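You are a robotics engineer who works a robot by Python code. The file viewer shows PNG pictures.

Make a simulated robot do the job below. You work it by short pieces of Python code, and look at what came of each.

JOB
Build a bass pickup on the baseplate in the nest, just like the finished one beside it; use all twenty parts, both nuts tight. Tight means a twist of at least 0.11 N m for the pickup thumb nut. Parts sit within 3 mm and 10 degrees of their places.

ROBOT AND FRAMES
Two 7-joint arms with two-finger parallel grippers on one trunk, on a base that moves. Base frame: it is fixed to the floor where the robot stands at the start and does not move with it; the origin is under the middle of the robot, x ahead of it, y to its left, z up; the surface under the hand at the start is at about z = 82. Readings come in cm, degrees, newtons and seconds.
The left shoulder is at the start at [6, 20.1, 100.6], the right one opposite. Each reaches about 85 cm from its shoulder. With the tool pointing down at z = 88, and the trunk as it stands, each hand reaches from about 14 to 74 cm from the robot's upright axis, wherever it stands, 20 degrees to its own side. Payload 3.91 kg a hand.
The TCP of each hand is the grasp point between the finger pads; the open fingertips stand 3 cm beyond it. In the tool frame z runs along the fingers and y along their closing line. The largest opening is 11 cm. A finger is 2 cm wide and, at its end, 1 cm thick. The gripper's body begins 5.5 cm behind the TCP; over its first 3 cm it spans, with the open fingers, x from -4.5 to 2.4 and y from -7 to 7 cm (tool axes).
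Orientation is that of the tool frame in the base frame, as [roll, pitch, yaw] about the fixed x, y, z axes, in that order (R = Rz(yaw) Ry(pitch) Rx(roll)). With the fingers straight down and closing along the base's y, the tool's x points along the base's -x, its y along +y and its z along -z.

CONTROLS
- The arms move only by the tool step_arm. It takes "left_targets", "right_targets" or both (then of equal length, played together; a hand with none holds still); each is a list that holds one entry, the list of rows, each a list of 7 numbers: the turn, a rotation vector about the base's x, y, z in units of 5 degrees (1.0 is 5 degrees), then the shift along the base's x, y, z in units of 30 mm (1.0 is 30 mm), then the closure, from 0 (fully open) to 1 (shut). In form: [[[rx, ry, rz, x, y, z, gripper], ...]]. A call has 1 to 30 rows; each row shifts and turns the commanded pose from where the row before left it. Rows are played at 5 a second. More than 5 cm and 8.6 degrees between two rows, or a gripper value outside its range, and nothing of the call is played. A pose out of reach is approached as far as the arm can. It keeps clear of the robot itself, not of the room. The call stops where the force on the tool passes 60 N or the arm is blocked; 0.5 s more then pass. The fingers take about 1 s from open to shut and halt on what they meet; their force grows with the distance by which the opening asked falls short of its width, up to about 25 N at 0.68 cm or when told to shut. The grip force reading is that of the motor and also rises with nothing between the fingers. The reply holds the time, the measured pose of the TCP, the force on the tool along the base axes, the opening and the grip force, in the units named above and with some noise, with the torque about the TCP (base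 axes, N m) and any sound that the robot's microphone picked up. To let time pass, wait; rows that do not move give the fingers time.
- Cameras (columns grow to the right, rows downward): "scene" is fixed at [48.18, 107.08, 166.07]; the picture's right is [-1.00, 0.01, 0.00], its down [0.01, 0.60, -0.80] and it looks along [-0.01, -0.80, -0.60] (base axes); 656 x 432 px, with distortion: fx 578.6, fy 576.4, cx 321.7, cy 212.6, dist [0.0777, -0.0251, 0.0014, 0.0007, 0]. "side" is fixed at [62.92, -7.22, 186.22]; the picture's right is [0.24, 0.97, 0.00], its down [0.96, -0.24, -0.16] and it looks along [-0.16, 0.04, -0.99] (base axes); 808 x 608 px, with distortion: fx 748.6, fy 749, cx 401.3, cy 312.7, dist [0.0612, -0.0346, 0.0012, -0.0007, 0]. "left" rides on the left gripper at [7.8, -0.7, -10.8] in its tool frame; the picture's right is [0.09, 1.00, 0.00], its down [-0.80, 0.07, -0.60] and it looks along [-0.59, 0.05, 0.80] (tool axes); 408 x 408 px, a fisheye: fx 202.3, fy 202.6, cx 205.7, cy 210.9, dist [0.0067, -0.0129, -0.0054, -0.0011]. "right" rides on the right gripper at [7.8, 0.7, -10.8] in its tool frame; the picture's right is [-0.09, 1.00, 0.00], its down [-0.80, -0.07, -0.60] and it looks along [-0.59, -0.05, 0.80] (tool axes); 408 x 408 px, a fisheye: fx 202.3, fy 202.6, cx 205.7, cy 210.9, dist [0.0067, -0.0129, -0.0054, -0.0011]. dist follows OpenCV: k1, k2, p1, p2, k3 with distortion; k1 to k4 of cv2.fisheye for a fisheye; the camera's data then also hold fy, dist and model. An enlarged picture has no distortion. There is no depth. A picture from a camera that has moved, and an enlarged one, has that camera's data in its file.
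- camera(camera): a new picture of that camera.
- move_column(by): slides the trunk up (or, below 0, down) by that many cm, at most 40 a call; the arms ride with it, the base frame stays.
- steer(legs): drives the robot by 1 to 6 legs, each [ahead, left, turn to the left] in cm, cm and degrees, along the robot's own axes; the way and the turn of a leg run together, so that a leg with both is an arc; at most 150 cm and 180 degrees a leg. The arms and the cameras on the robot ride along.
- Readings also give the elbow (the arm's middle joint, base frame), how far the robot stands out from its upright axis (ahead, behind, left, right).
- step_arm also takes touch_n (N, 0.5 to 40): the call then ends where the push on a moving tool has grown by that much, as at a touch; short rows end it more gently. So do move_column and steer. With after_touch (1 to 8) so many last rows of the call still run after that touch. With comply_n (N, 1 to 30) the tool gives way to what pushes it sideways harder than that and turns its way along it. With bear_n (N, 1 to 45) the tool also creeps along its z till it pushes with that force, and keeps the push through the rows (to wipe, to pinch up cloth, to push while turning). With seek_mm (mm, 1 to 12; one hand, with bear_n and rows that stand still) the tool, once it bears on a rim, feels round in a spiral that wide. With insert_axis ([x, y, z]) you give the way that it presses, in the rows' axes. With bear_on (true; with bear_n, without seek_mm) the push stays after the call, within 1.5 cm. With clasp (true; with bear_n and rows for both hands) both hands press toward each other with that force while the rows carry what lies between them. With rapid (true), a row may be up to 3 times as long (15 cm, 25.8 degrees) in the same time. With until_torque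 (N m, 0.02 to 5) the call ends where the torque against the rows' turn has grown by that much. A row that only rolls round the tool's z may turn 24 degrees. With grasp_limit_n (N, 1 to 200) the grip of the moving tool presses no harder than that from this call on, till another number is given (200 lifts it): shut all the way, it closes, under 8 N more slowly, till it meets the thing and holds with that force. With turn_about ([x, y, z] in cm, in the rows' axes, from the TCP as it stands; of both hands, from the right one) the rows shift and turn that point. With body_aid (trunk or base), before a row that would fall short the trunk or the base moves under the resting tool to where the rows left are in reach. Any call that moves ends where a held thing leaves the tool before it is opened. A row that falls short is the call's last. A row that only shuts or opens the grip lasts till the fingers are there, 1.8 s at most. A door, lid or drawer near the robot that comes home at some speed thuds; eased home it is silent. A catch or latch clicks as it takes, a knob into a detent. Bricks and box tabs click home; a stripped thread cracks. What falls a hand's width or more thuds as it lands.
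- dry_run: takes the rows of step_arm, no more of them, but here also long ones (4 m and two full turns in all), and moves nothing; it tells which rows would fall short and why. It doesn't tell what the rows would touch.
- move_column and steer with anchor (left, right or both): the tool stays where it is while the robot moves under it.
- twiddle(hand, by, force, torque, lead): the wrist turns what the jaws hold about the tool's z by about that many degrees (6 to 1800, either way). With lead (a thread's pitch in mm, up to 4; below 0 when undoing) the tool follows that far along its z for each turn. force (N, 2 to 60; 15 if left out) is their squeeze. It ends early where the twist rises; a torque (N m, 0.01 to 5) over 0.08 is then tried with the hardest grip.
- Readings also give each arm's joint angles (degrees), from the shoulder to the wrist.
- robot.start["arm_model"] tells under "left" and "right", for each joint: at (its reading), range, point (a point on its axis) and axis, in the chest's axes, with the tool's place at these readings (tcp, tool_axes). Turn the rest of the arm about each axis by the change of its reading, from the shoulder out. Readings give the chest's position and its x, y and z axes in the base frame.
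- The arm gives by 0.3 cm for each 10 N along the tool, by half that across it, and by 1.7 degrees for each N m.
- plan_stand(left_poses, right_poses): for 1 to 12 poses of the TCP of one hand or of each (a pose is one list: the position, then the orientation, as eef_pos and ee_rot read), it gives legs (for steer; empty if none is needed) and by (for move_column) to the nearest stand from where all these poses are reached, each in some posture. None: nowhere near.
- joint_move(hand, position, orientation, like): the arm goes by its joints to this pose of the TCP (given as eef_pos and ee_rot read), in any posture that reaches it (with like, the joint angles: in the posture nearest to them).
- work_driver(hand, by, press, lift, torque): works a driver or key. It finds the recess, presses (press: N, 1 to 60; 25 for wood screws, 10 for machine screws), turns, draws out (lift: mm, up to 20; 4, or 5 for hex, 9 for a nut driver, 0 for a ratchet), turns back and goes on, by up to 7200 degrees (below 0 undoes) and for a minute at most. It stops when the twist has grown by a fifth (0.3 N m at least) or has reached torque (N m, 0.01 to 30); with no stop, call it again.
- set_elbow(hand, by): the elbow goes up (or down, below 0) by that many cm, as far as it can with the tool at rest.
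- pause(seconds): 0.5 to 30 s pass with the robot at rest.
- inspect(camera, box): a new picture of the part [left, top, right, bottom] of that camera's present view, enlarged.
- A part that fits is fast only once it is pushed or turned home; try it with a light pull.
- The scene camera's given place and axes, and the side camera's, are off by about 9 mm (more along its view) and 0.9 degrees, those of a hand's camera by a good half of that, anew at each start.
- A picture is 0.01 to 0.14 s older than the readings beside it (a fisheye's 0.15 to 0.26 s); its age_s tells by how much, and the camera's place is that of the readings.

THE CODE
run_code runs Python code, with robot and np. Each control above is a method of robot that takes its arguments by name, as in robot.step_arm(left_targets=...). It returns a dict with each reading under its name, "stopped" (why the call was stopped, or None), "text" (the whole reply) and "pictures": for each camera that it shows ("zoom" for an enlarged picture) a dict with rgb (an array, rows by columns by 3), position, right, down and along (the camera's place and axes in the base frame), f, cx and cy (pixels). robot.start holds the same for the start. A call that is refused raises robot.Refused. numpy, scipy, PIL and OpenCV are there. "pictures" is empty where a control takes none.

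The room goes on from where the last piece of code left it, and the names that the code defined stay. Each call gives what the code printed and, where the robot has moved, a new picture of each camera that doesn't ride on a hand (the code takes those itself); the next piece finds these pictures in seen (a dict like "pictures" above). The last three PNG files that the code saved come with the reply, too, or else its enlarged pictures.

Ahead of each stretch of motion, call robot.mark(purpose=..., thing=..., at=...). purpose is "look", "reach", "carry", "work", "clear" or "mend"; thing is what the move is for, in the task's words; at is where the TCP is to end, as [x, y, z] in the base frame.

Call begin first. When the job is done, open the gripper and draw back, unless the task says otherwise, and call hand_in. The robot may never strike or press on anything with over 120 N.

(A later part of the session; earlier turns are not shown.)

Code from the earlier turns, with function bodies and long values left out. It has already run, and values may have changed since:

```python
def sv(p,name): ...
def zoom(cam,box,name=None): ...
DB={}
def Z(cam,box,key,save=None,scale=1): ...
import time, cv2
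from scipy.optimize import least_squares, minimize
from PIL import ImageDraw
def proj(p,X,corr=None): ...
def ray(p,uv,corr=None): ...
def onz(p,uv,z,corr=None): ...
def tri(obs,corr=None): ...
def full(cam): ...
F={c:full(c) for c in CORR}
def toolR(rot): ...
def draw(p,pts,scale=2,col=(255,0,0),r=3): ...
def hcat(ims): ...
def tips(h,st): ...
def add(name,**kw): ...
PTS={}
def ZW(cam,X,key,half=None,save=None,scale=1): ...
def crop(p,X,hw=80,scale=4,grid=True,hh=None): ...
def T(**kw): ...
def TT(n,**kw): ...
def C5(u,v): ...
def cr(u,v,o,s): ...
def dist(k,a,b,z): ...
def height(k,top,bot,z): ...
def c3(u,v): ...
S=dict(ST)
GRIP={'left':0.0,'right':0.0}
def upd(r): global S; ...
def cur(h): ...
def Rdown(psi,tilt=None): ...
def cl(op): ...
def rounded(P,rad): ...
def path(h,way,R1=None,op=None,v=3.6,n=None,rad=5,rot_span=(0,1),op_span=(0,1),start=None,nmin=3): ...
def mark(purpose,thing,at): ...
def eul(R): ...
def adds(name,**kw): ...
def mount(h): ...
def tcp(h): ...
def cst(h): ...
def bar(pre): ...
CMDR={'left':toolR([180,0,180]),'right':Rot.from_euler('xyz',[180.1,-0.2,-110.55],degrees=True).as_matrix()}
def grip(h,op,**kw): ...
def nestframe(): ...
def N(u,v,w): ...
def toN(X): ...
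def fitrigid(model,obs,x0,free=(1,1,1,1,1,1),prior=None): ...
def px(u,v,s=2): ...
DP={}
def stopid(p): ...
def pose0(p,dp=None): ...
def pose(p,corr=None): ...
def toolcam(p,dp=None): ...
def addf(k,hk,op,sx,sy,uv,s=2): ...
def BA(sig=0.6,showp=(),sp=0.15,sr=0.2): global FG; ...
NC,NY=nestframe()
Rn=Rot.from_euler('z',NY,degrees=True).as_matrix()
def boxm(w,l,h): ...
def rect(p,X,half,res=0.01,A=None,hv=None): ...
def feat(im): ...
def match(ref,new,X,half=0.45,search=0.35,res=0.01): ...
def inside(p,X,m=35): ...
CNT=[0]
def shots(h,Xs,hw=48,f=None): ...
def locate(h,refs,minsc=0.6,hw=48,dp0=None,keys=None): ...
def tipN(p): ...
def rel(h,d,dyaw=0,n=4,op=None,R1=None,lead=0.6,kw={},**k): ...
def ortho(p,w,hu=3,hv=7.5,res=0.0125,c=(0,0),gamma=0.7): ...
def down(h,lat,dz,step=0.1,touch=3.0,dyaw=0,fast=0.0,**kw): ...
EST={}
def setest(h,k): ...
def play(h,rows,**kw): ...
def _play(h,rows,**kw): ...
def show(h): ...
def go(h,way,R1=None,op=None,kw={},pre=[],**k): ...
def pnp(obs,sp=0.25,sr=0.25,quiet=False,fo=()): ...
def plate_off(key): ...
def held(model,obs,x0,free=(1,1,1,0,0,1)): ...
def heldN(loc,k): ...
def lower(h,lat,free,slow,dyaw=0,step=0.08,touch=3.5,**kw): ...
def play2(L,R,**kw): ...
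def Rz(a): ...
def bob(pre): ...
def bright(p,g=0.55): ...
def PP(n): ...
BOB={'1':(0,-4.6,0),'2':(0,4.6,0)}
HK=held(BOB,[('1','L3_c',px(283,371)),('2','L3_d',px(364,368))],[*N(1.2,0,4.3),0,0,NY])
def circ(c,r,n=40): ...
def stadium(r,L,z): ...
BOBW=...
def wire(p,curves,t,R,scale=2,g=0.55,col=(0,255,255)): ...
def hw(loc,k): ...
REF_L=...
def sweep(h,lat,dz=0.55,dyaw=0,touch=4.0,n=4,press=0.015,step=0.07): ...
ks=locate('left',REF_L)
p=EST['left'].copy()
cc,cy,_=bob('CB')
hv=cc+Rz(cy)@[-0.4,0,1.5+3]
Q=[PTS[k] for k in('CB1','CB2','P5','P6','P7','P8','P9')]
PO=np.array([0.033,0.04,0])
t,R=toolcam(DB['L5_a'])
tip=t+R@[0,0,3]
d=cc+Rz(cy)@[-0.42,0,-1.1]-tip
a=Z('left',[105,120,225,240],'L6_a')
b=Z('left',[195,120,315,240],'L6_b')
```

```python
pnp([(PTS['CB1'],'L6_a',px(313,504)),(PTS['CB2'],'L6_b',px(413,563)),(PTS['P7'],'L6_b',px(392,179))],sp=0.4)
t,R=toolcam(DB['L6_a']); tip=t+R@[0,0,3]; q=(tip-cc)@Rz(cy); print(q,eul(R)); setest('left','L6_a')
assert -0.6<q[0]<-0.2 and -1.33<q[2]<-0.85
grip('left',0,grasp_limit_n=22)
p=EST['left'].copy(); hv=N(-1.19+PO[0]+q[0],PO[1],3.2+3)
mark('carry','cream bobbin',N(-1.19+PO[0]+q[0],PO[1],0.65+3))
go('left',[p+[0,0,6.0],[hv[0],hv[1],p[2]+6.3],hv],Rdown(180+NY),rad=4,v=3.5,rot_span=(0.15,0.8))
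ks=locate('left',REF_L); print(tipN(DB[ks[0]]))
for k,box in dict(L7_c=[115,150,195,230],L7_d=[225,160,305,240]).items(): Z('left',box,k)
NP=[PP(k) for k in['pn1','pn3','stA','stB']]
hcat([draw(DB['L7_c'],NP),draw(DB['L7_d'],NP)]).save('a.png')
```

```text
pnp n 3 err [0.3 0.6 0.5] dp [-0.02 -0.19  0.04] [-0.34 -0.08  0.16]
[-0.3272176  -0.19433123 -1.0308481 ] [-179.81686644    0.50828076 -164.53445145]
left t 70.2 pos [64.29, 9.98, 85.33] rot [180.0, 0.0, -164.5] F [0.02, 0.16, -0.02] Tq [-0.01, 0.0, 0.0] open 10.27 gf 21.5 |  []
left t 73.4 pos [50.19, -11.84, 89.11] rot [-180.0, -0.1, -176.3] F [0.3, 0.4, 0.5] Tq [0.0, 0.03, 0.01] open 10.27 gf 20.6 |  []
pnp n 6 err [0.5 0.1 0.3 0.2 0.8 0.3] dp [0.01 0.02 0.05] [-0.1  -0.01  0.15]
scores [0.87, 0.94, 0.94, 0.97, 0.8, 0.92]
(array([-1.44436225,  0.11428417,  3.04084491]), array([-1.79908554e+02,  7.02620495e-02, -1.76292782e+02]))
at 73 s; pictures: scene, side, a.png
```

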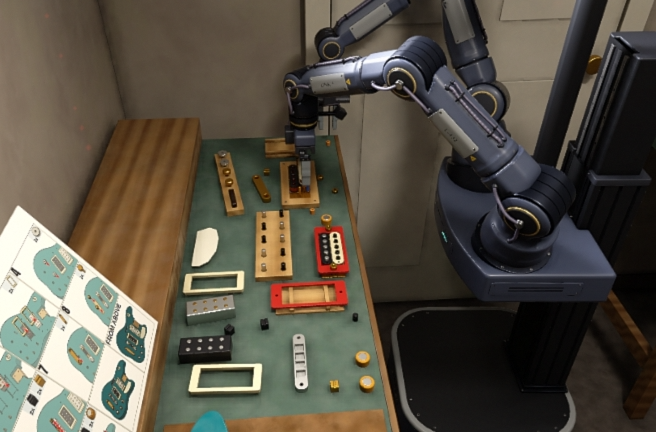

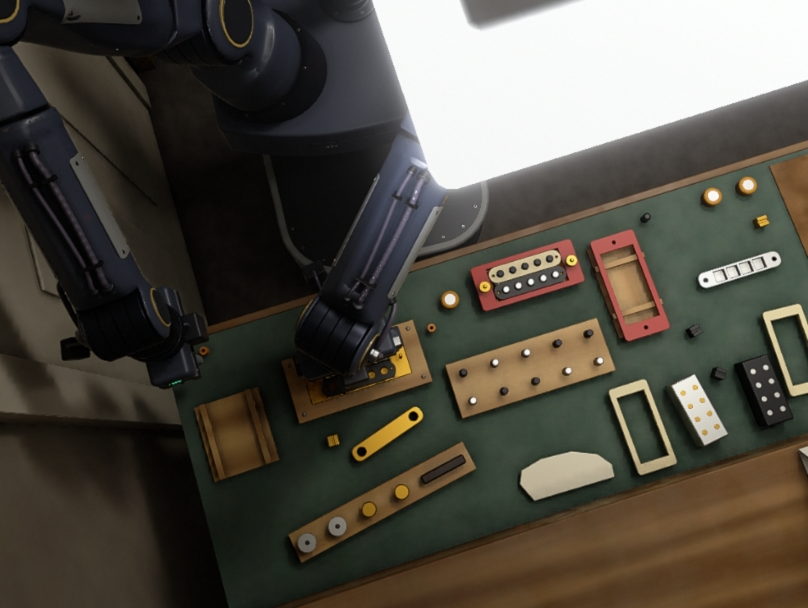

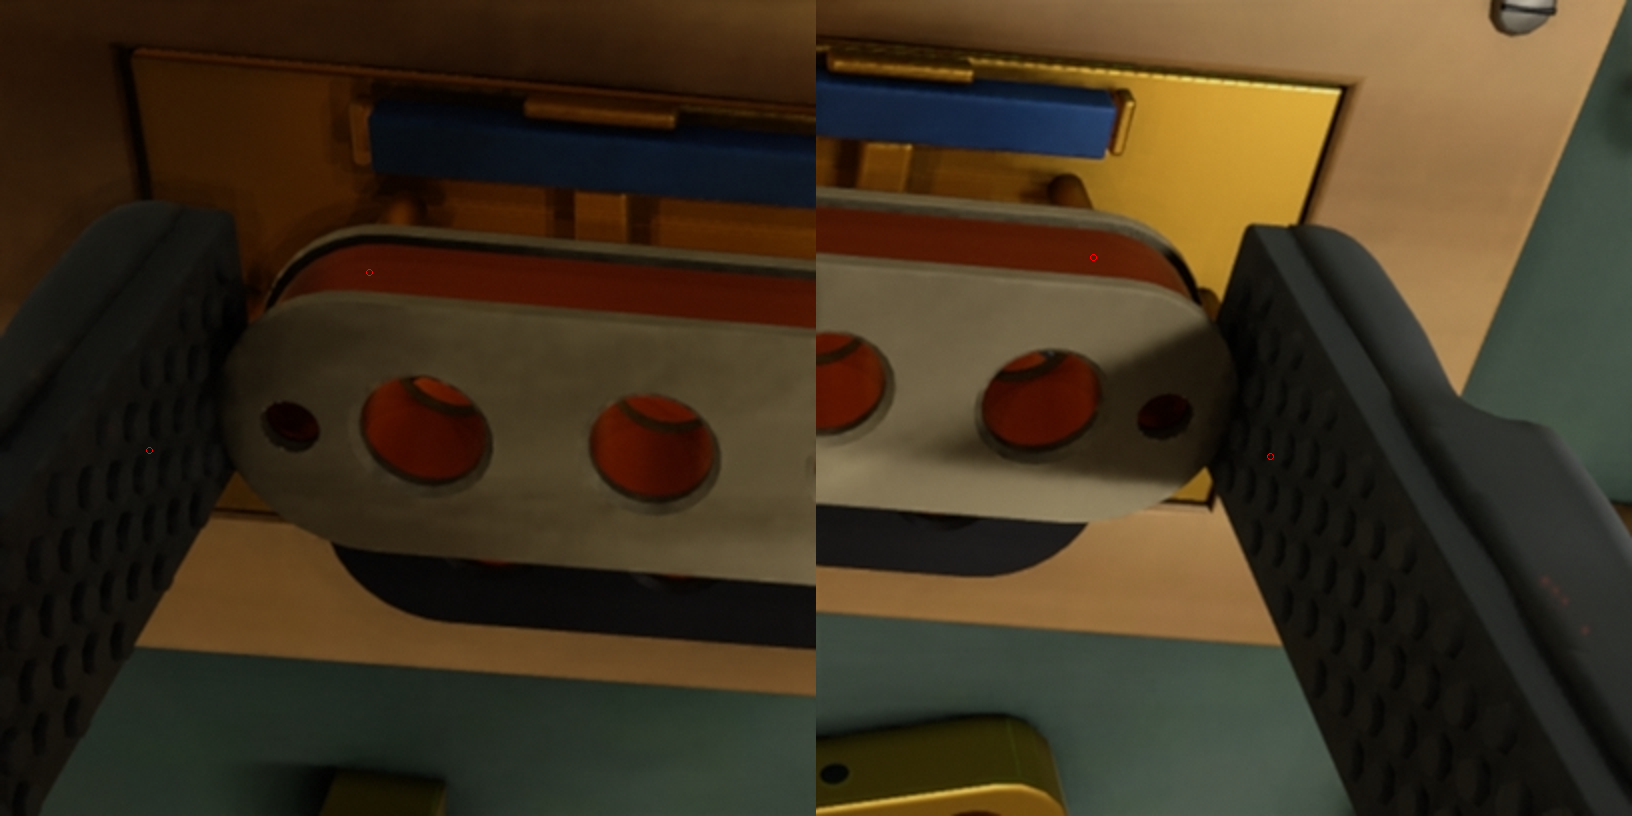

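```python
HC=held(BOB,[('1','L7_c',px(290,426)),('2','L7_d',px(349,416))],[*N(-1.2,0,4.1),0,0,NY]); c,ang=heldN(HC,'L7_c'); print(c,ang)
tg=np.array([-1.19,0.085])
lower('left',Rn@[0.8*(tg[0]-c[0]),0.8*(tg[1]-c[1]),0],c[2]-1.33-1.55,1.4,step=0.11,touch=5,dyaw=-0.8*ang[2] if abs(ang[2])>0.25 else 0)
ks=locate('left',REF_L); print(tipN(DB[ks[0]]),heldN(HC,ks[0]))
for k,box in dict(L8_c=[115,150,195,230],L8_d=[225,160,305,240]).items(): Z('left',box,k)
hcat([wire(DB[k],BOBW[2:4],*hw(HC,k),g=.8,scale=1.5) for k in('L8_c','L8_d')]).save('a.png')
```

```text
held: in tool [-0.272 -0.019  1.882] err 0.0 world [ 50.41 -11.89  87.62   0.     0.     3.83]
[-1.17408623  0.09705833  4.15957695] [-6.21202086e-18  0.00000000e+00  4.29915842e-02]
left t 76.9 pos [50.23, -11.99, 87.01] rot [-180.0, 0.0, -176.3] F [0.2, 0.1, 1.1] Tq [0.03, 0.02, -0.01] open 10.27 gf 21.3 | stopped in row 15 (left hand): the force on the tool changed by as much as  []
pnp n 6 err [0.5 0.1 0.3 0.1 0.9 0.3] dp [0.01 0.05 0.14] [-0.18  0.1   0.01]
scores [0.8, 0.9, 0.95, 0.97, 0.79, 0.91]
(array([-1.42445837,  0.10896609,  0.69888667]), array([-1.79933704e+02,  1.32826406e-01, -1.76301375e+02])) (array([-1.15540749,  0.09121077,  1.81790571]), array([ 0.02501096, -0.06262   ,  0.03442908]))
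at 77 s; pictures: scene, side, a.png
```

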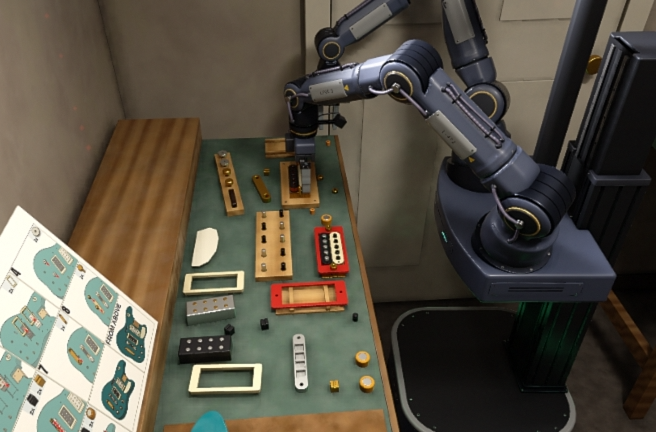

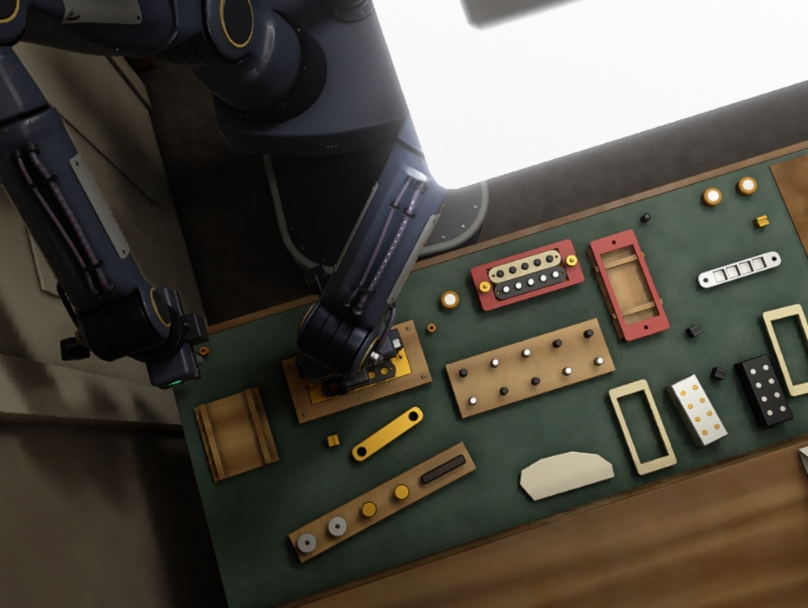

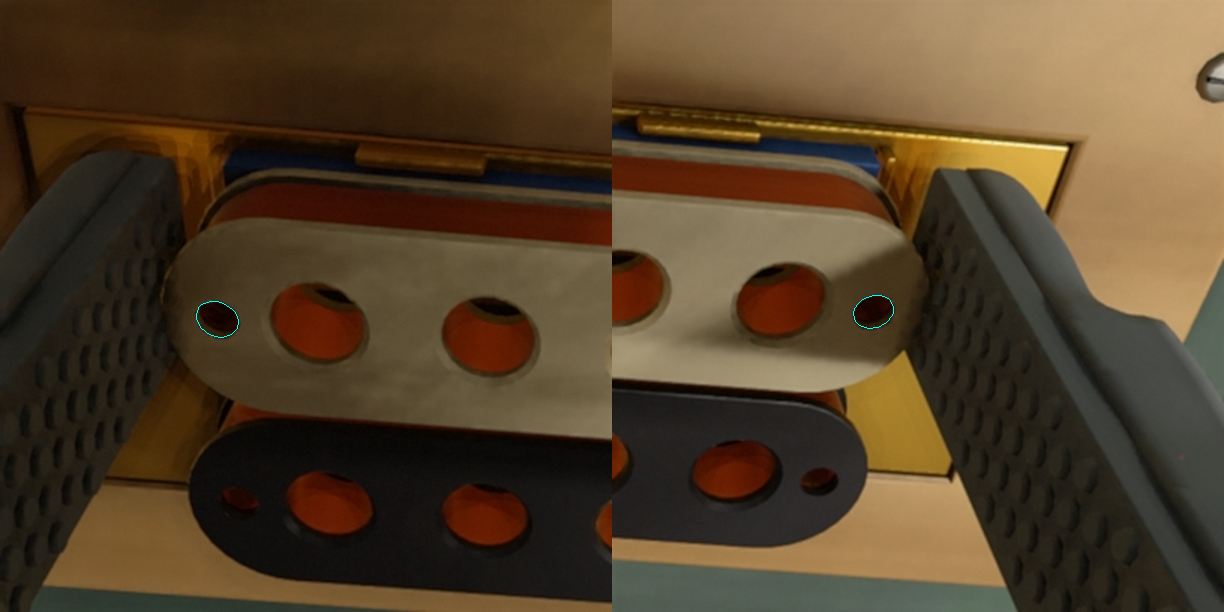

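```python
setest('left',ks[0]); p=EST['left'].copy()
mark('clear','cream bobbin',p+[0,0,3.5])
grip('left',11)
PP_=np.array([PTS['P%d'%i] for i in range(10)]); d=(PP_[4]-PP_[0])+(PP_[9]-PP_[5]); RY=np.degrees(np.arctan2(-d[0],d[1])); RC=PP_.mean(0); print(RC,RY,((PP_-RC)@Rz(RY)).round(2).tolist())
hv=PTS['P0']+[0,0,1.2+3]
mark('reach','black pole piece',PTS['P0']+[0,0,2.45])
rows=path('left',[p+[-0.1,0,4.4],[hv[0]-0.5,hv[1]-2,p[2]+4.6],hv],Rdown(90+NY),op=2.2,start=(p,CMDR['left']),rad=3,v=3.0,rot_span=(0.27,0.97),op_span=(0.3,0.7))
print(len(rows),robot.dry_run(left_targets=[rows])['text'])
play('left',rows)
f=full('left'); draw(f,list(PP_),2).save('a.png')
ZW('side',NC,'S19'); ortho(DB['S19'],1.8,res=0.0125).save('b.png'); print(plate_off('S19')[:2])
```

```text
left t 77.4 pos [49.99, -11.91, 87.18] rot [179.9, -0.1, -176.3] F [0.08, -0.18, -0.03] Tq [0.0, 0.01, -0.02] open 11.02 gf 0.1 |  []
[56.74020424 11.21905228 85.0704708 ] 3.6813583943692163 [[-1.99, -9.01, -0.01], [-2.0, -4.49, -0.01], [-1.99, 0.0, 0.0], [-2.0, 4.47, 0.0], [-2.0, 8.98, 0.01], [1.98, -8.94, -0.0], [2.0, -4.46, -0.0], [1.98, 0.0, 0.01], [2.01, 4.49, -0.0], [2.0, 8.96, 0.0]]
20 every row is in reach
left t 81.8 pos [55.28, 2.15, 89.18] rot [-180.0, -0.3, 93.6] F [-0.7, -0.4, -1.0] Tq [-0.01, -0.02, 0.01] open 2.21 gf 0.2 |  []
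[[0.04  0.039 0.985]
 [0.035 0.051 0.971]]
at 82 s; pictures: scene, side, a.png, b.png
```

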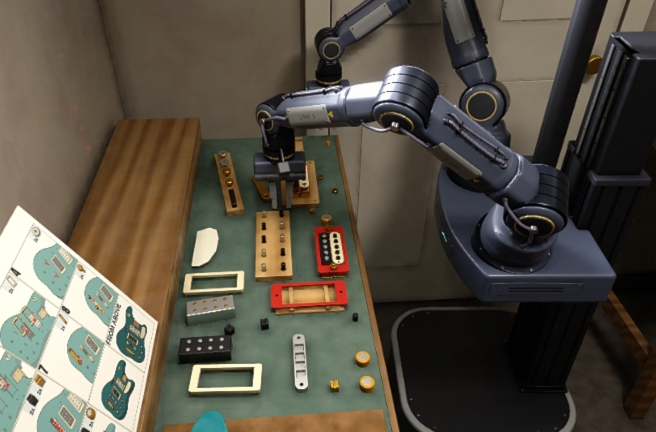

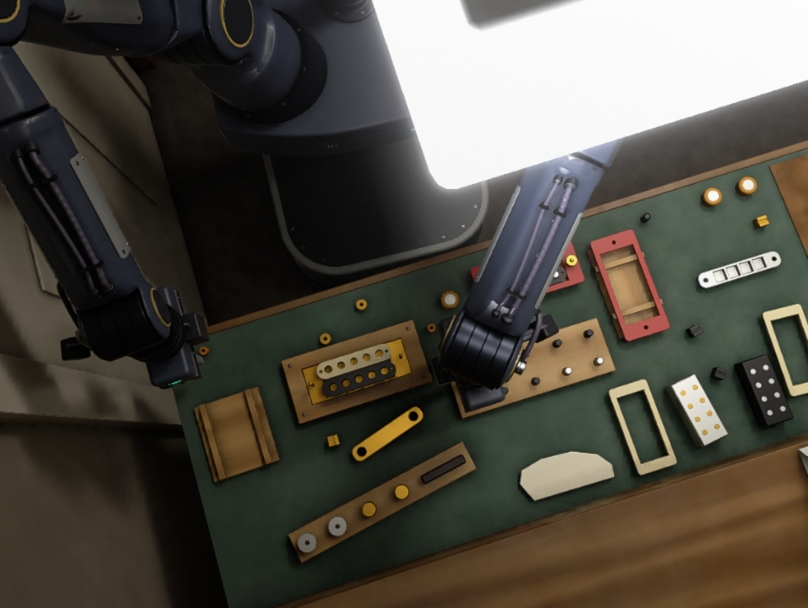

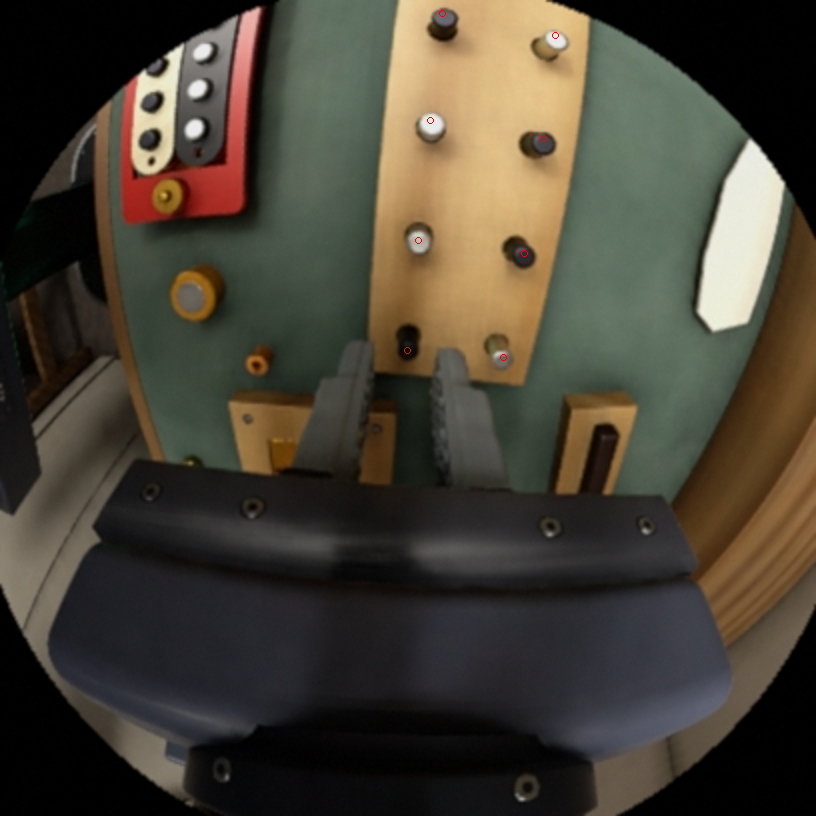

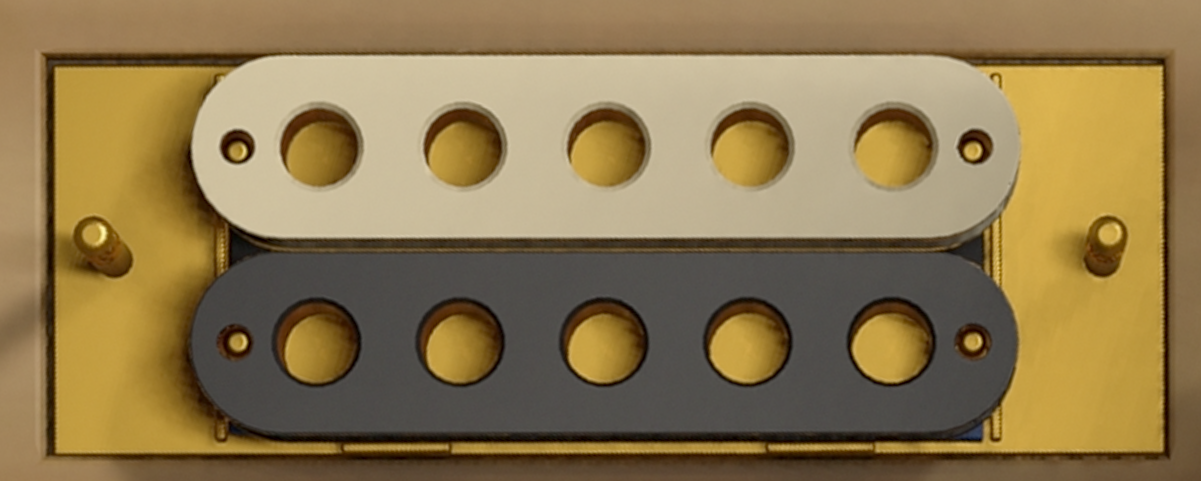

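```python
def logim(p):
    if '_log' not in p: p['_log']=cv2.GaussianBlur(np.log(p['rgb'].astype(np.float32)+10),(0,0),0.8)
    return p['_log']
def occluded(p,X,cyls=(),op=None,boxes=()):
    R,C=pose(p); X=np.asarray(X); s=np.r_[np.linspace(0.004,0.25,60),np.linspace(0.26,0.97,60)]
    if p['cam'] in('scene','side'): s=np.linspace(0.0006,0.05,120)
    Q=X[:,None,:]+s[None,:,None]*(C-X)[:,None,:]; m=np.zeros(len(X),bool)
    if op is not None:
        t,Rt=toolcam(p); q=(Q-t)@Rt; ay=np.abs(q[...,1])
        m|=((np.abs(q[...,0])<1.15)&(ay>op/2-0.12)&(ay<op/2+np.where(q[...,2]>1.2,1.2,1.75))&(q[...,2]<3.15)&(q[...,2]>-7)).any(1)
        m|=((q[...,0]>-4.6)&(q[...,0]<2.6)&(ay<7.6)&(q[...,2]<-5.2)).any(1)
    for c,r,z0,z1 in cyls: m|=((np.hypot(Q[...,0]-c[0],Q[...,1]-c[1])<r)&(Q[...,2]>z0)&(Q[...,2]<z1)).any(1)
    return m
def findedges(p,X,Nn,srch,pol=0,minstr=0.04):
    """X points, Nn outward normals (3D); pol +1: brighter outward. Returns mask, uv, 2D normal"""
    uv=proj(p,X); Tn=np.cross([0,0,1.],Nn) if Nn.ndim==2 else Nn[1]; Nv=Nn if Nn.ndim==2 else Nn[0]
    tg=proj(p,X+0.01*Tn)-uv; tg/=np.linalg.norm(tg,axis=1)[:,None]+1e-12
    n=np.stack([-tg[:,1],tg[:,0]],1); n*=np.sign((n*(proj(p,X+0.01*Nv)-uv)).sum(1)+1e-12)[:,None]
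    H,W=p['rgb'].shape[:2]; ok=(uv[:,0]>srch+3)&(uv[:,0]<W-srch-4)&(uv[:,1]>srch+3)&(uv[:,1]<H-srch-4)
    s=np.arange(-srch-1,srch+1.01,0.5); prof=0
    for o in(-1.5,0,1.5):
        Pq=(uv[:,None]+s[None,:,None]*n[:,None]+o*tg[:,None]).astype(np.float32); prof=prof+cv2.remap(logim(p),Pq[...,0],Pq[...,1],cv2.INTER_LINEAR)/3
    g=(prof[:,2:]-prof[:,:-2]); g=np.linalg.norm(g,axis=2)/1.73 if pol==0 else g.mean(2)*pol; ss=s[1:-1]
    j=np.clip(g.argmax(1),1,len(ss)-2); i=np.arange(len(X)); a,b,c=g[i,j-1],g[i,j],g[i,j+1]
    ok&=(b>minstr)&(b>=a)&(b>=c); d=ss[j]+0.5*np.clip(0.5*(a-c)/(a-2*b+c-1e-9),-1,1)
    return ok,uv+d[:,None]*n,n
def ring3(c,r,n=36):
    a=np.linspace(0,2*np.pi,n,endpoint=False); Nn=np.stack([np.cos(a),np.sin(a),0*a],1); return np.array(c)+r*Nn,Nn
def efit(keys,model,x0,prior,cyls=lambda x:(),op=None,stages=(14,6,3),setx=None,minstr=0.04,vis=None):
    """model(x)-> list of (points,normals,polarity); setx(x) may set the stop's pose error"""
    x=np.array(x0,float); xp=x.copy()
    for srch in stages:
        if setx: setx(x)
        M=model(x); E=[]
        for k in keys:
            for j,(X,Nn,pol) in enumerate(M):
                p=DB[k]; Rc,Cc=pose(p)
                if ((X-Cc)@Rc[:,2]).min()<=0: continue
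                ok,uv,n=findedges(p,X,Nn,srch,pol,minstr)
                if ok.any():
                    ok&=~occluded(p,X,cyls(x),op if p['cam'] in('left','right') else None)
                    if ok.any(): E.append((k,j,ok,uv[ok],n[ok]))
        def res(y):
            if setx: setx(y)
            M=model(y); return np.concatenate([((proj(DB[k],M[j][0][ok])-uv)*n).sum(1)/0.7 for k,j,ok,uv,n in E]+[(y-xp)/np.array(prior)*2.0])
        s=least_squares(res,x,loss='cauchy' if srch<10 else 'soft_l1',f_scale=1.0 if srch<10 else 1.5,x_scale=np.array(prior)); x=s.x
    if setx: setx(x)
    r=np.abs(s.fun[:-len(x)])*0.7
    return x,dict(n=len(r),inl=round(float((r<1).mean()),2),med=round(float(np.median(r)),2)),E
def showE(k,E,scale=2,g=0.8):
    im=draw(bright(DB[k],g),[],scale); dr=ImageDraw.Draw(im)
    for kk,j,ok,uv,n in E:
        if kk==k:
            for u,v in (uv+0.5)*scale-0.5: dr.point([u,v],fill=(0,255,255)); dr.ellipse([u-1,v-1,u+1,v+1],fill=(0,255,255))
    return im
GRID=np.array([[u,v,0] for u in(-1,1) for v in(-2,-1,0,1,2)],float)
POLES={i:PTS['P%d'%i].copy() for i in range(10)}
def rackholes(x): return np.array([x[0],x[1],x[2]])+(GRID*[x[4],x[5],0])@Rz(x[3]).T
polec=lambda x=None:[(c,0.5,c[2]-2.2,c[2]+0.03) for c in POLES.values()]
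RX,info,E=efit(['S_poles','S_P2','C_poles','C_P9','L0_poles'],lambda x:[(*ring3(c,x[6]),1) for c in rackholes(x)],[RC[0],RC[1],RC[2]-1.62,RY,2.0,4.49,0.55],[.1,.1,.1,.3,.05,.03,.05],cyls=polec,stages=(4,2,2))
print(RX.round(3),info)
RH=rackholes(RX); RR=RX[6]; print((np.array(list(POLES.values()))-RH).round(2).tolist())
def locate_e(h,keys,model,op,cyls,dp0=None,stages=(16,7,3),minstr=0.04):
    for k in keys: pose0(DB[k])
    sid=DB[keys[0]]['_sid']; M=model
    def setx(x): DP[sid]=np.array(x)
    x,info,E=efit(keys,lambda x:M,np.zeros(6) if dp0 is None else dp0,[np.radians(.2)]*3+[.3]*3,cyls=lambda x:cyls,op=op,setx=setx,stages=stages,minstr=minstr)
    print('edge fit',info,'dp',np.degrees(x[:3]).round(2),x[3:].round(2)); return E
RACKM=[(*ring3(c,RR),1) for c in RH]
a=Z('left',[165,100,285,220],'L9_a');b=Z('left',[185,30,295,140],'L9_b')
E=locate_e('left',['L9_a','L9_b'],RACKM,2.21,polec())
t,R=toolcam(DB['L9_a']); print(t+R@[0,0,3]-POLES[0],eul(R))
hcat([showE('L9_a',E),showE('L9_b',E)]).save('a.png')
```

```text
[56.762 11.204 83.546  3.622  1.991  4.482  0.578] {'n': 1107, 'inl': 0.99, 'med': 0.22}
[[-0.0, -0.03, 1.52], [-0.03, 0.0, 1.52], [-0.02, 0.02, 1.53], [-0.03, 0.0, 1.53], [-0.04, 0.02, 1.53], [-0.02, 0.04, 1.52], [-0.01, 0.04, 1.52], [-0.03, 0.02, 1.53], [-0.0, 0.03, 1.52], [-0.02, 0.01, 1.53]]
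edge fit {'n': 202, 'inl': 1.0, 'med': 0.19} dp [0.02 0.04 0.23] [-0.07  0.12  0.08]
[-0.11251662 -0.03953532  1.32366178] [-1.79974675e+02 -1.00943420e-01  9.38272002e+01]
at 82 s; pictures: a.png
```

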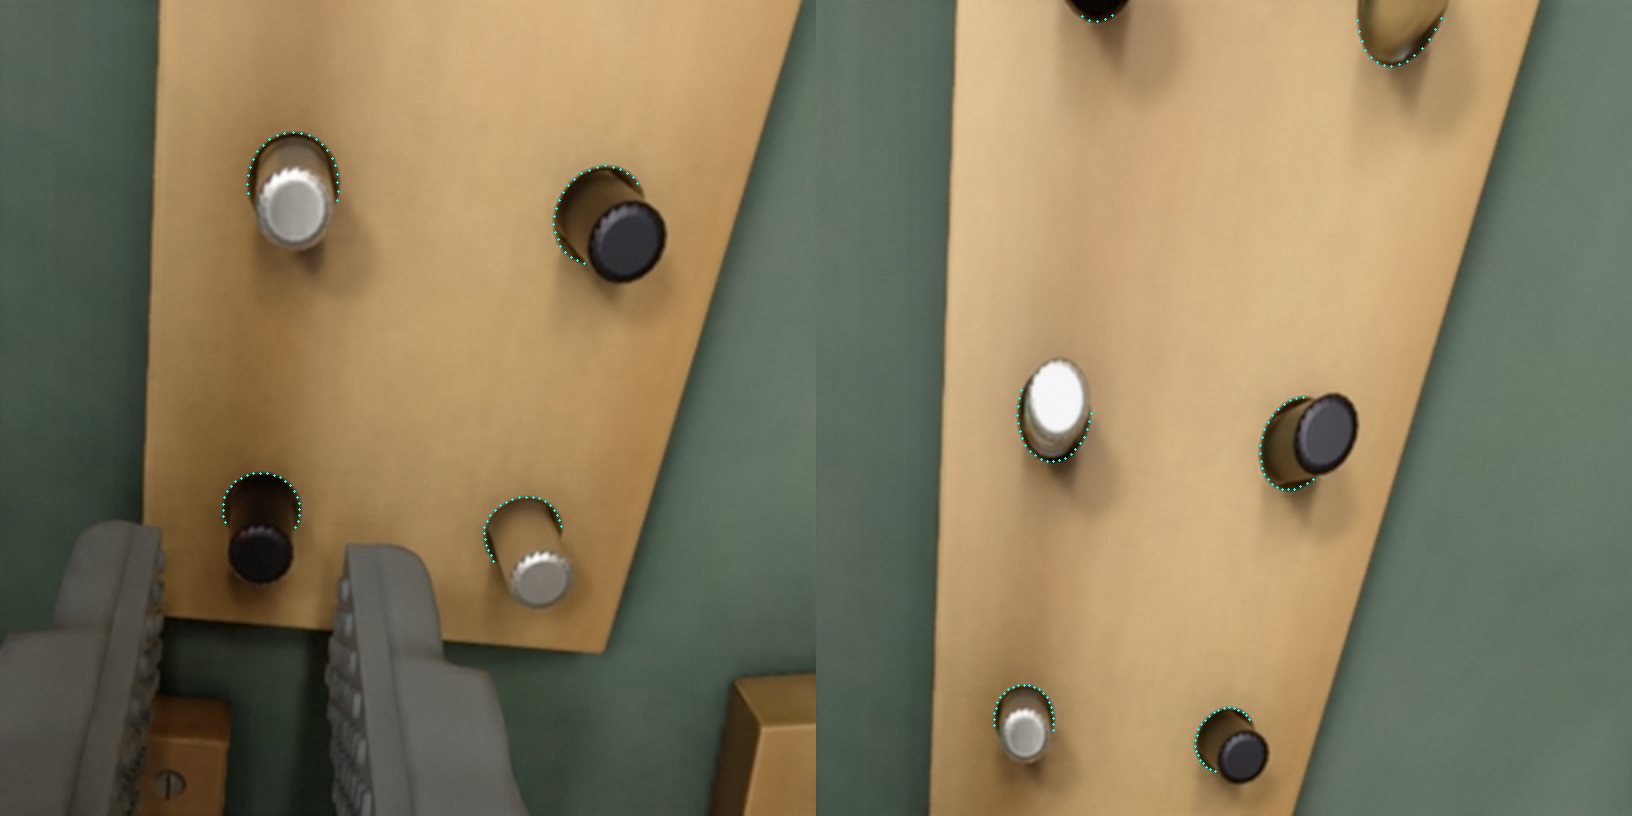

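```python
tops={0:('L9_a',(261,554)),1:('L9_a',(294,210)),5:('L9_a',(541,580)),6:('L9_a',(627,242)),2:('L9_b',(242,396)),7:('L9_b',(511,433))}
for i,(k,uv) in tops.items():
    print(i,(onz(DB[k],px(*uv),POLES[i][2])-POLES[i]).round(3),end='; ')
def res(z):
    return np.concatenate([proj(DB[k],RH[i]+[0,0,z[0]])-px(*uv) for i,(k,uv) in tops.items()])
s=least_squares(res,[1.5]); print('\npole height over hole',s.x,s.fun.round(1)); PH=s.x[0]
for i in POLES: POLES[i]=RH[i]+[0,0,PH]
setest('left','L9_a'); d=POLES[0]+[0,0,-0.55+3]-EST['left']; print(d)
rel('left',d*[0.85,0.85,0.97],n=4,lead=0.45)
grip('left',0,grasp_limit_n=15)
def rackfix(op):
    CNT[0]+=1; k1,k2='l%da'%CNT[0],'l%db'%CNT[0]
    Z('left',[140,100,270,230],k1); Z('left',[130,20,290,180],k2)
    E=locate_e('left',[k1,k2],RACKM,op,polec()); return k1,k2,E
k1,k2,E=rackfix(S['left_opening']); t,R=toolcam(DB[k1]); print(t+R@[0,0,3]-POLES[0],eul(R))
Z('left',[168,152,236,220],'L10_p')
hcat([showE(k1,E),draw(bright(DB['L10_p']),[POLES[0]])]).save('a.png')
```

```text
0 [0.009 0.046 0.   ]; 1 [ 0.024 -0.021  0.   ]; 5 [ 0.028 -0.049  0.   ]; 6 [ 0.007 -0.028  0.   ]; 2 [0.002 0.033 0.   ]; 7 [0.032 0.    0.   ]; 
pole height over hole [1.54142866] [-0.2  0.7  0.4 -0.7 -0.1  0.1  0.2  0.6  0.3  2.3 -0.1  0.8]
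[ 0.11691076  0.07439897 -1.84845384]
left t 82.9 pos [55.27, 2.13, 87.66] rot [180.0, -0.4, 93.6] F [0.2, 0.3, -0.1] Tq [0.02, 0.0, 0.02] open 2.21 gf 0.1 |  []
left t 84.3 pos [55.45, 2.19, 87.6] rot [-179.6, 0.2, 93.8] F [-0.33, 0.15, 0.34] Tq [-0.04, 0.0, 0.02] open 0.85 gf 17.3 |  []
edge fit {'n': 207, 'inl': 1.0, 'med': 0.21} dp [0.17 0.01 0.09] [-0.16  0.05  0.11]
[-0.05798984 -0.0553622  -0.38385936] [-179.83295505    0.22222046   93.78867926]
at 84 s; pictures: scene, side, a.png
```

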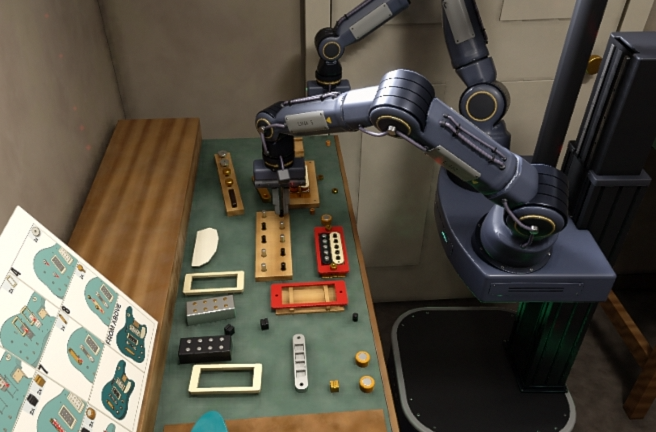

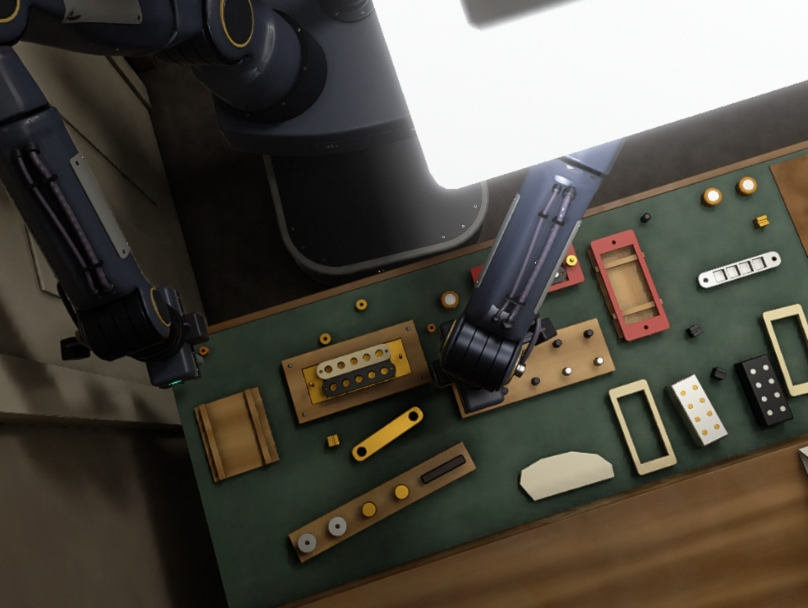

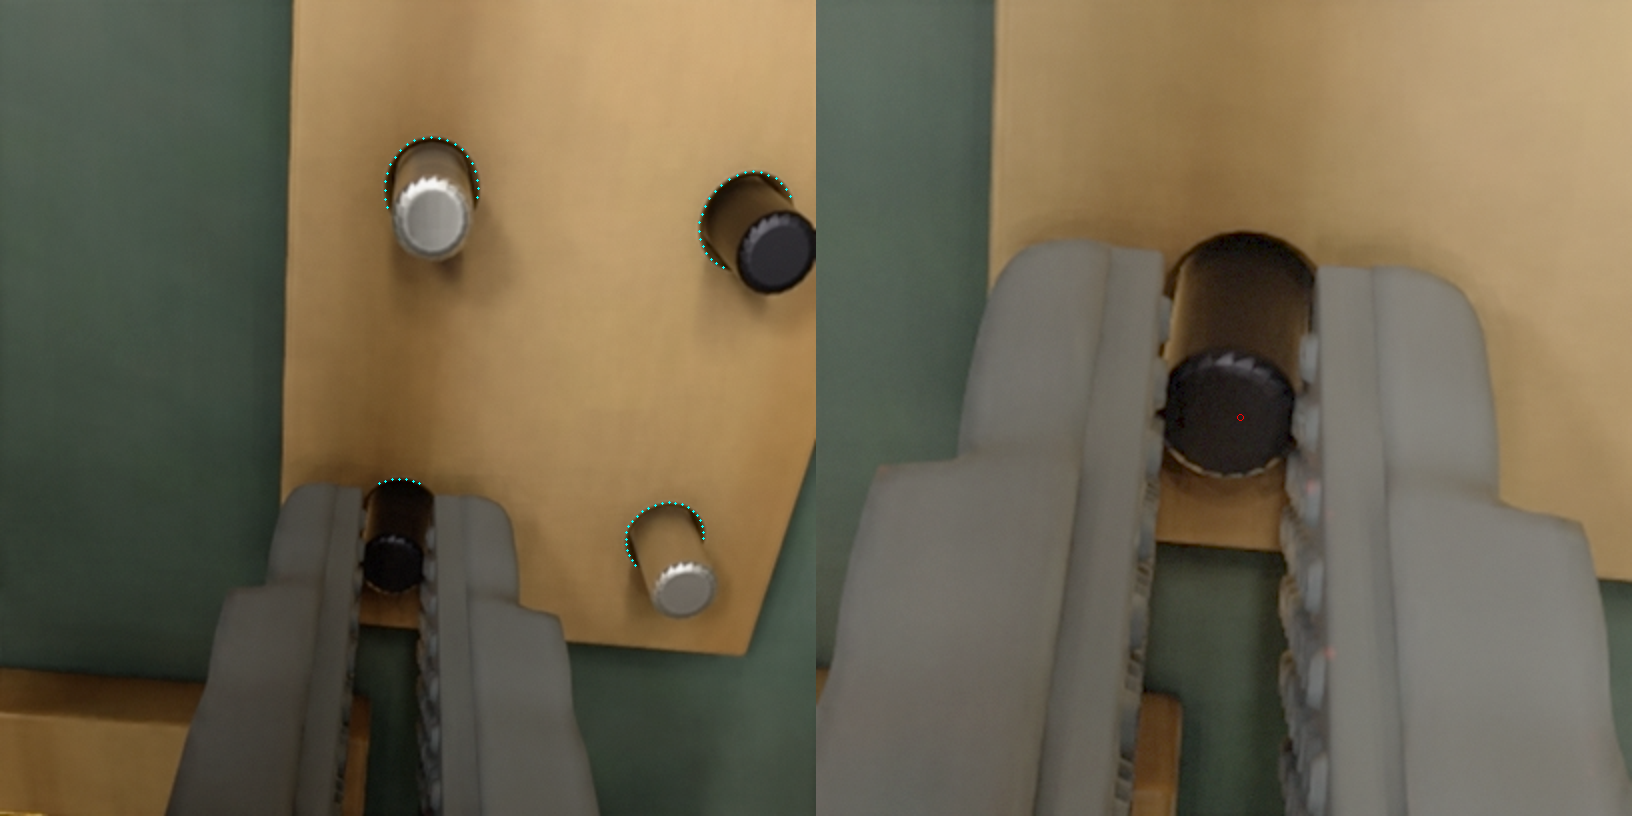

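```python
t,R=toolcam(DB['L10_p']); top=(onz(DB['L10_p'],px(414,417),POLES[0][2])-t)@R; print('top in tool',top)
HOLE={('c',j):N(-1.169,0.069+1.792*(j-2),1.8) for j in range(5)}; HOLE.update({('k',j):N(1.269,0.044+1.792*(j-2),1.8) for j in range(5)})
setest('left',k1); p=EST['left'].copy(); del POLES[0]
PL=2.2
def polehover(key,top,clear=0.55):
    Rt=Rdown(90+NY); return HOLE[key]+[0,0,clear+PL]-Rt@top
hv=polehover(('c',0),top)
mark('carry','black pole piece',hv-[0,0,2.3])
go('left',[p+[0,0,4.2],[hv[0],hv[1],p[2]+4.2],hv],Rdown(90+NY),rad=2.2,v=3.0)
Z('left',[150,90,270,210],'L11_a'); Z('left',[168,142,236,210],'L11_p'); Z('left',[130,20,290,180],'L11_b')
HM=[(*ring3(c-[0,0,.05],0.49),1 if k[0]=='c' else 0) for k,c in HOLE.items()]
hcat([wire(DB[k],[m[0] for m in HM],np.zeros(3),np.eye(3),g=.7) for k in('L11_a','L11_p')]).save('a.png')
ZW('scene',N(0,-2,3),'C20'); hcat([draw(DB['L11_b'],[PP(k) for k in('stB','S2','S4','V2')]),crop(DB['C20'],N(0,-2,3),100,4)]).save('b.png')
```

```text
top in tool [ 0.04498344 -0.00493451  2.61597604]
left t 87.0 pos [50.72, -15.43, 90.48] rot [-179.6, 0.1, 93.8] F [-0.3, 0.7, -0.4] Tq [0.0, -0.01, 0.01] open 0.85 gf 17.2 |  []
crop origin 228 119 scale 4
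at 87 s; pictures: scene, side, a.png, b.png
```

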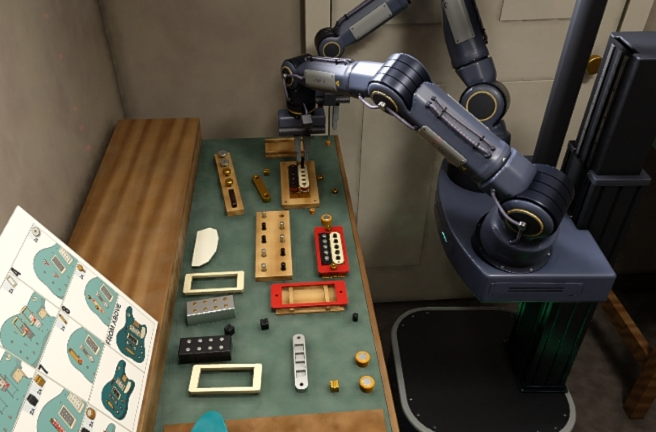

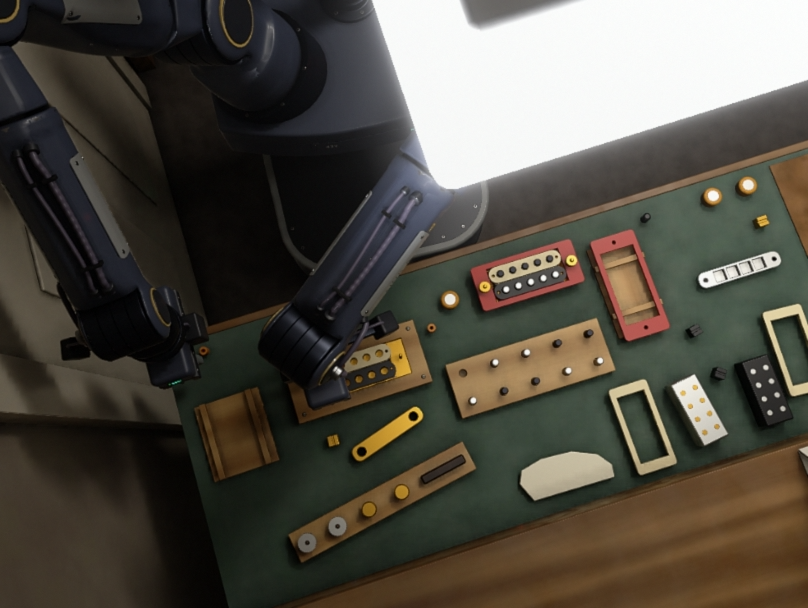

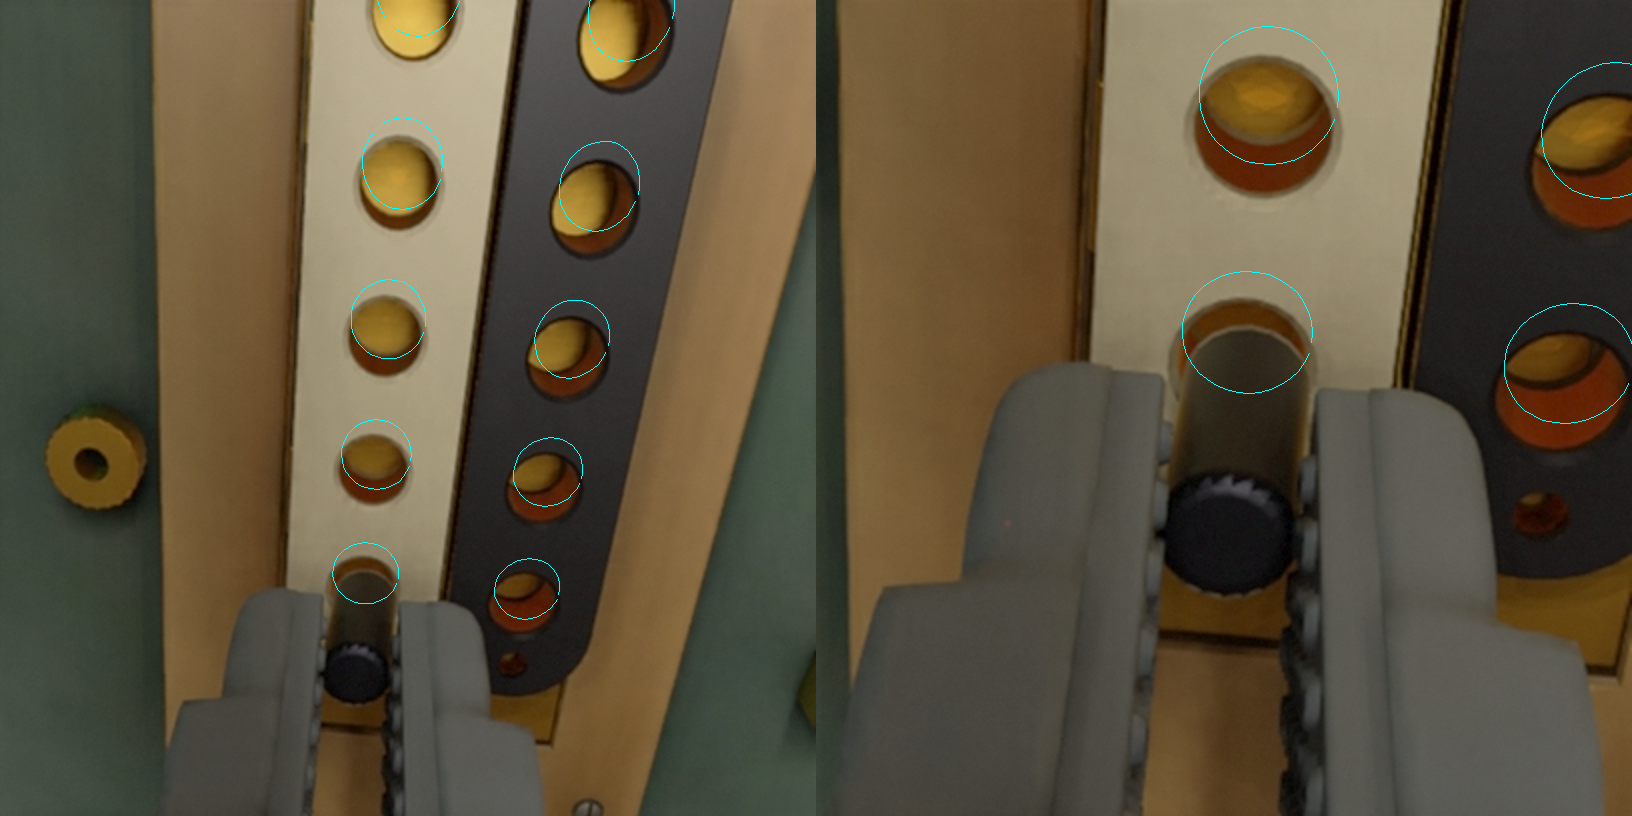

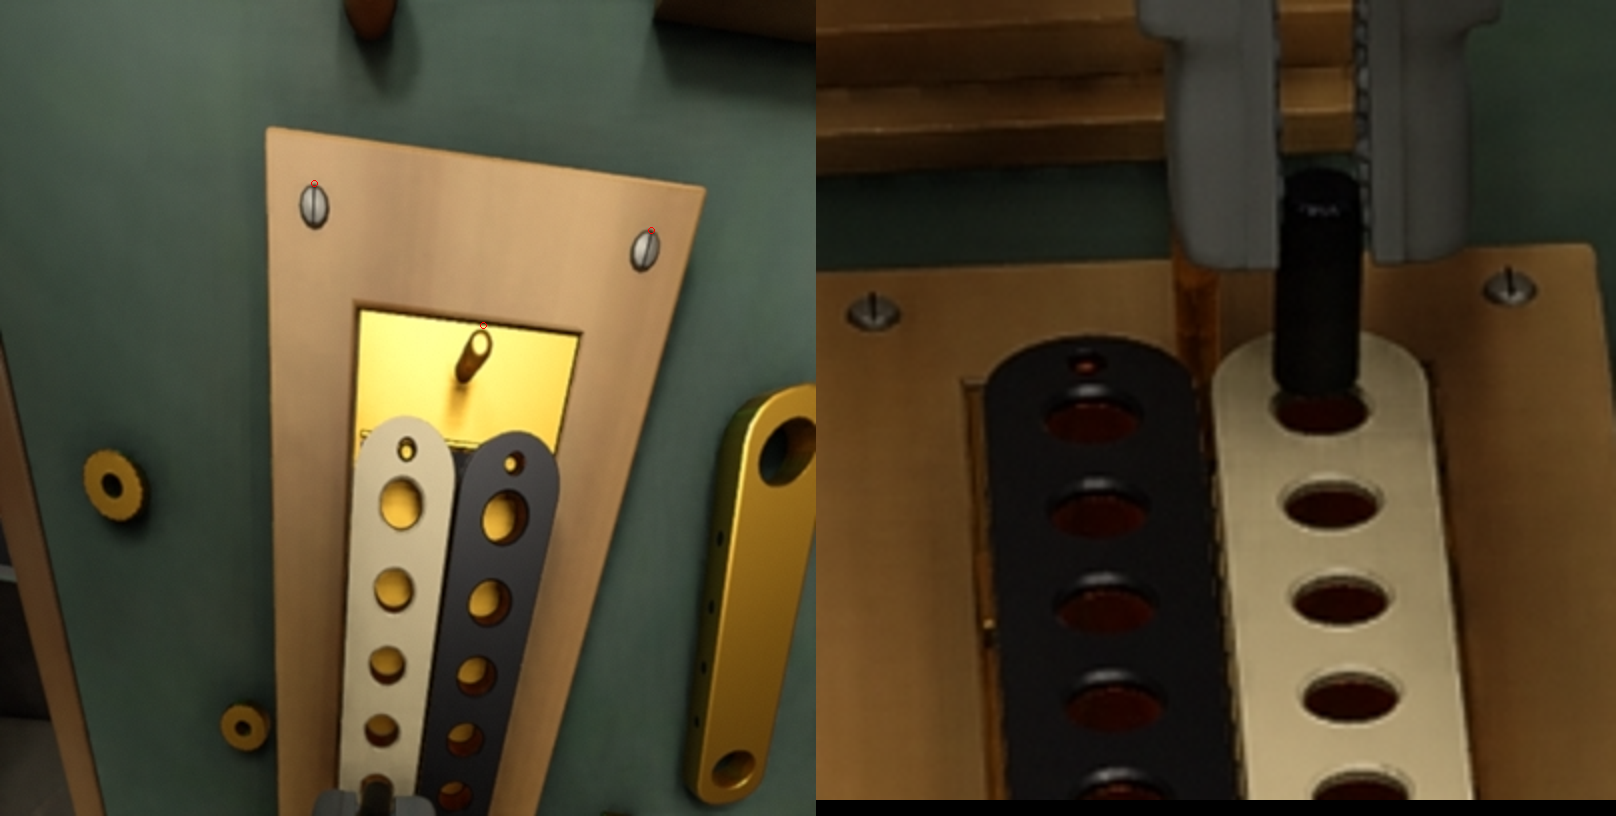

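```python
PINH={'c+':N(-1.175,0.069+4.61,1.8),'c-':N(-1.163,0.069-4.61,1.8),'k+':N(1.263,0.044+4.61,1.8),'k-':N(1.275,0.044-4.61,1.8)}
pnp([(PTS['S2'],'L11_b',px(314,206)),(PTS['S4'],'L11_b',px(645,250)),(PTS['N2'],'L11_b',px(112,485)),(PTS['N1'],'L11_b',px(243,728)),(PINH['c+'],'L11_b',px(407,448)),(PINH['k+'],'L11_b',px(513,463)),(PTS['N1'],'L11_a',px(91,463)),(PINH['k-'],'L11_p',px(724,515))])
def polewire(k,top,L=2.2):
    t,R=toolcam(DB[k]); T_=t+R@top; ax=R[:,2]
    return [circ(T_,0.37),circ(T_+ax*.08,0.45),circ(T_+ax*(L-.08),0.45)],T_,T_+ax*L
W,T_,B_=polewire('L11_p',top); print('bottom - hole',((B_-HOLE[('c',0)])@Rn).round(3),tipN(DB['L11_p']))
im=wire(DB['C20'],W,np.zeros(3),np.eye(3),scale=6,g=.6); u,v=(proj(DB['C20'],B_)*6).astype(int)
hcat([wire(DB['L11_p'],[m[0] for m in HM]+W,np.zeros(3),np.eye(3),g=.7),im.crop((u-300,v-500,u+300,v+316))]).save('a.png')
```

```text
pnp n 8 err [0.8 0.2 0.2 0.2 0.5 0.7 0.9 0.5] dp [0.28 0.08 0.08] [0.03 0.16 0.07]
bottom - hole [-0.037  0.109  0.708] (array([-1.1909082 , -3.45111504,  4.32427168]), array([-1.79672470e+02,  9.91352241e-03,  9.37604416e+01]))
at 87 s; pictures: a.png
```

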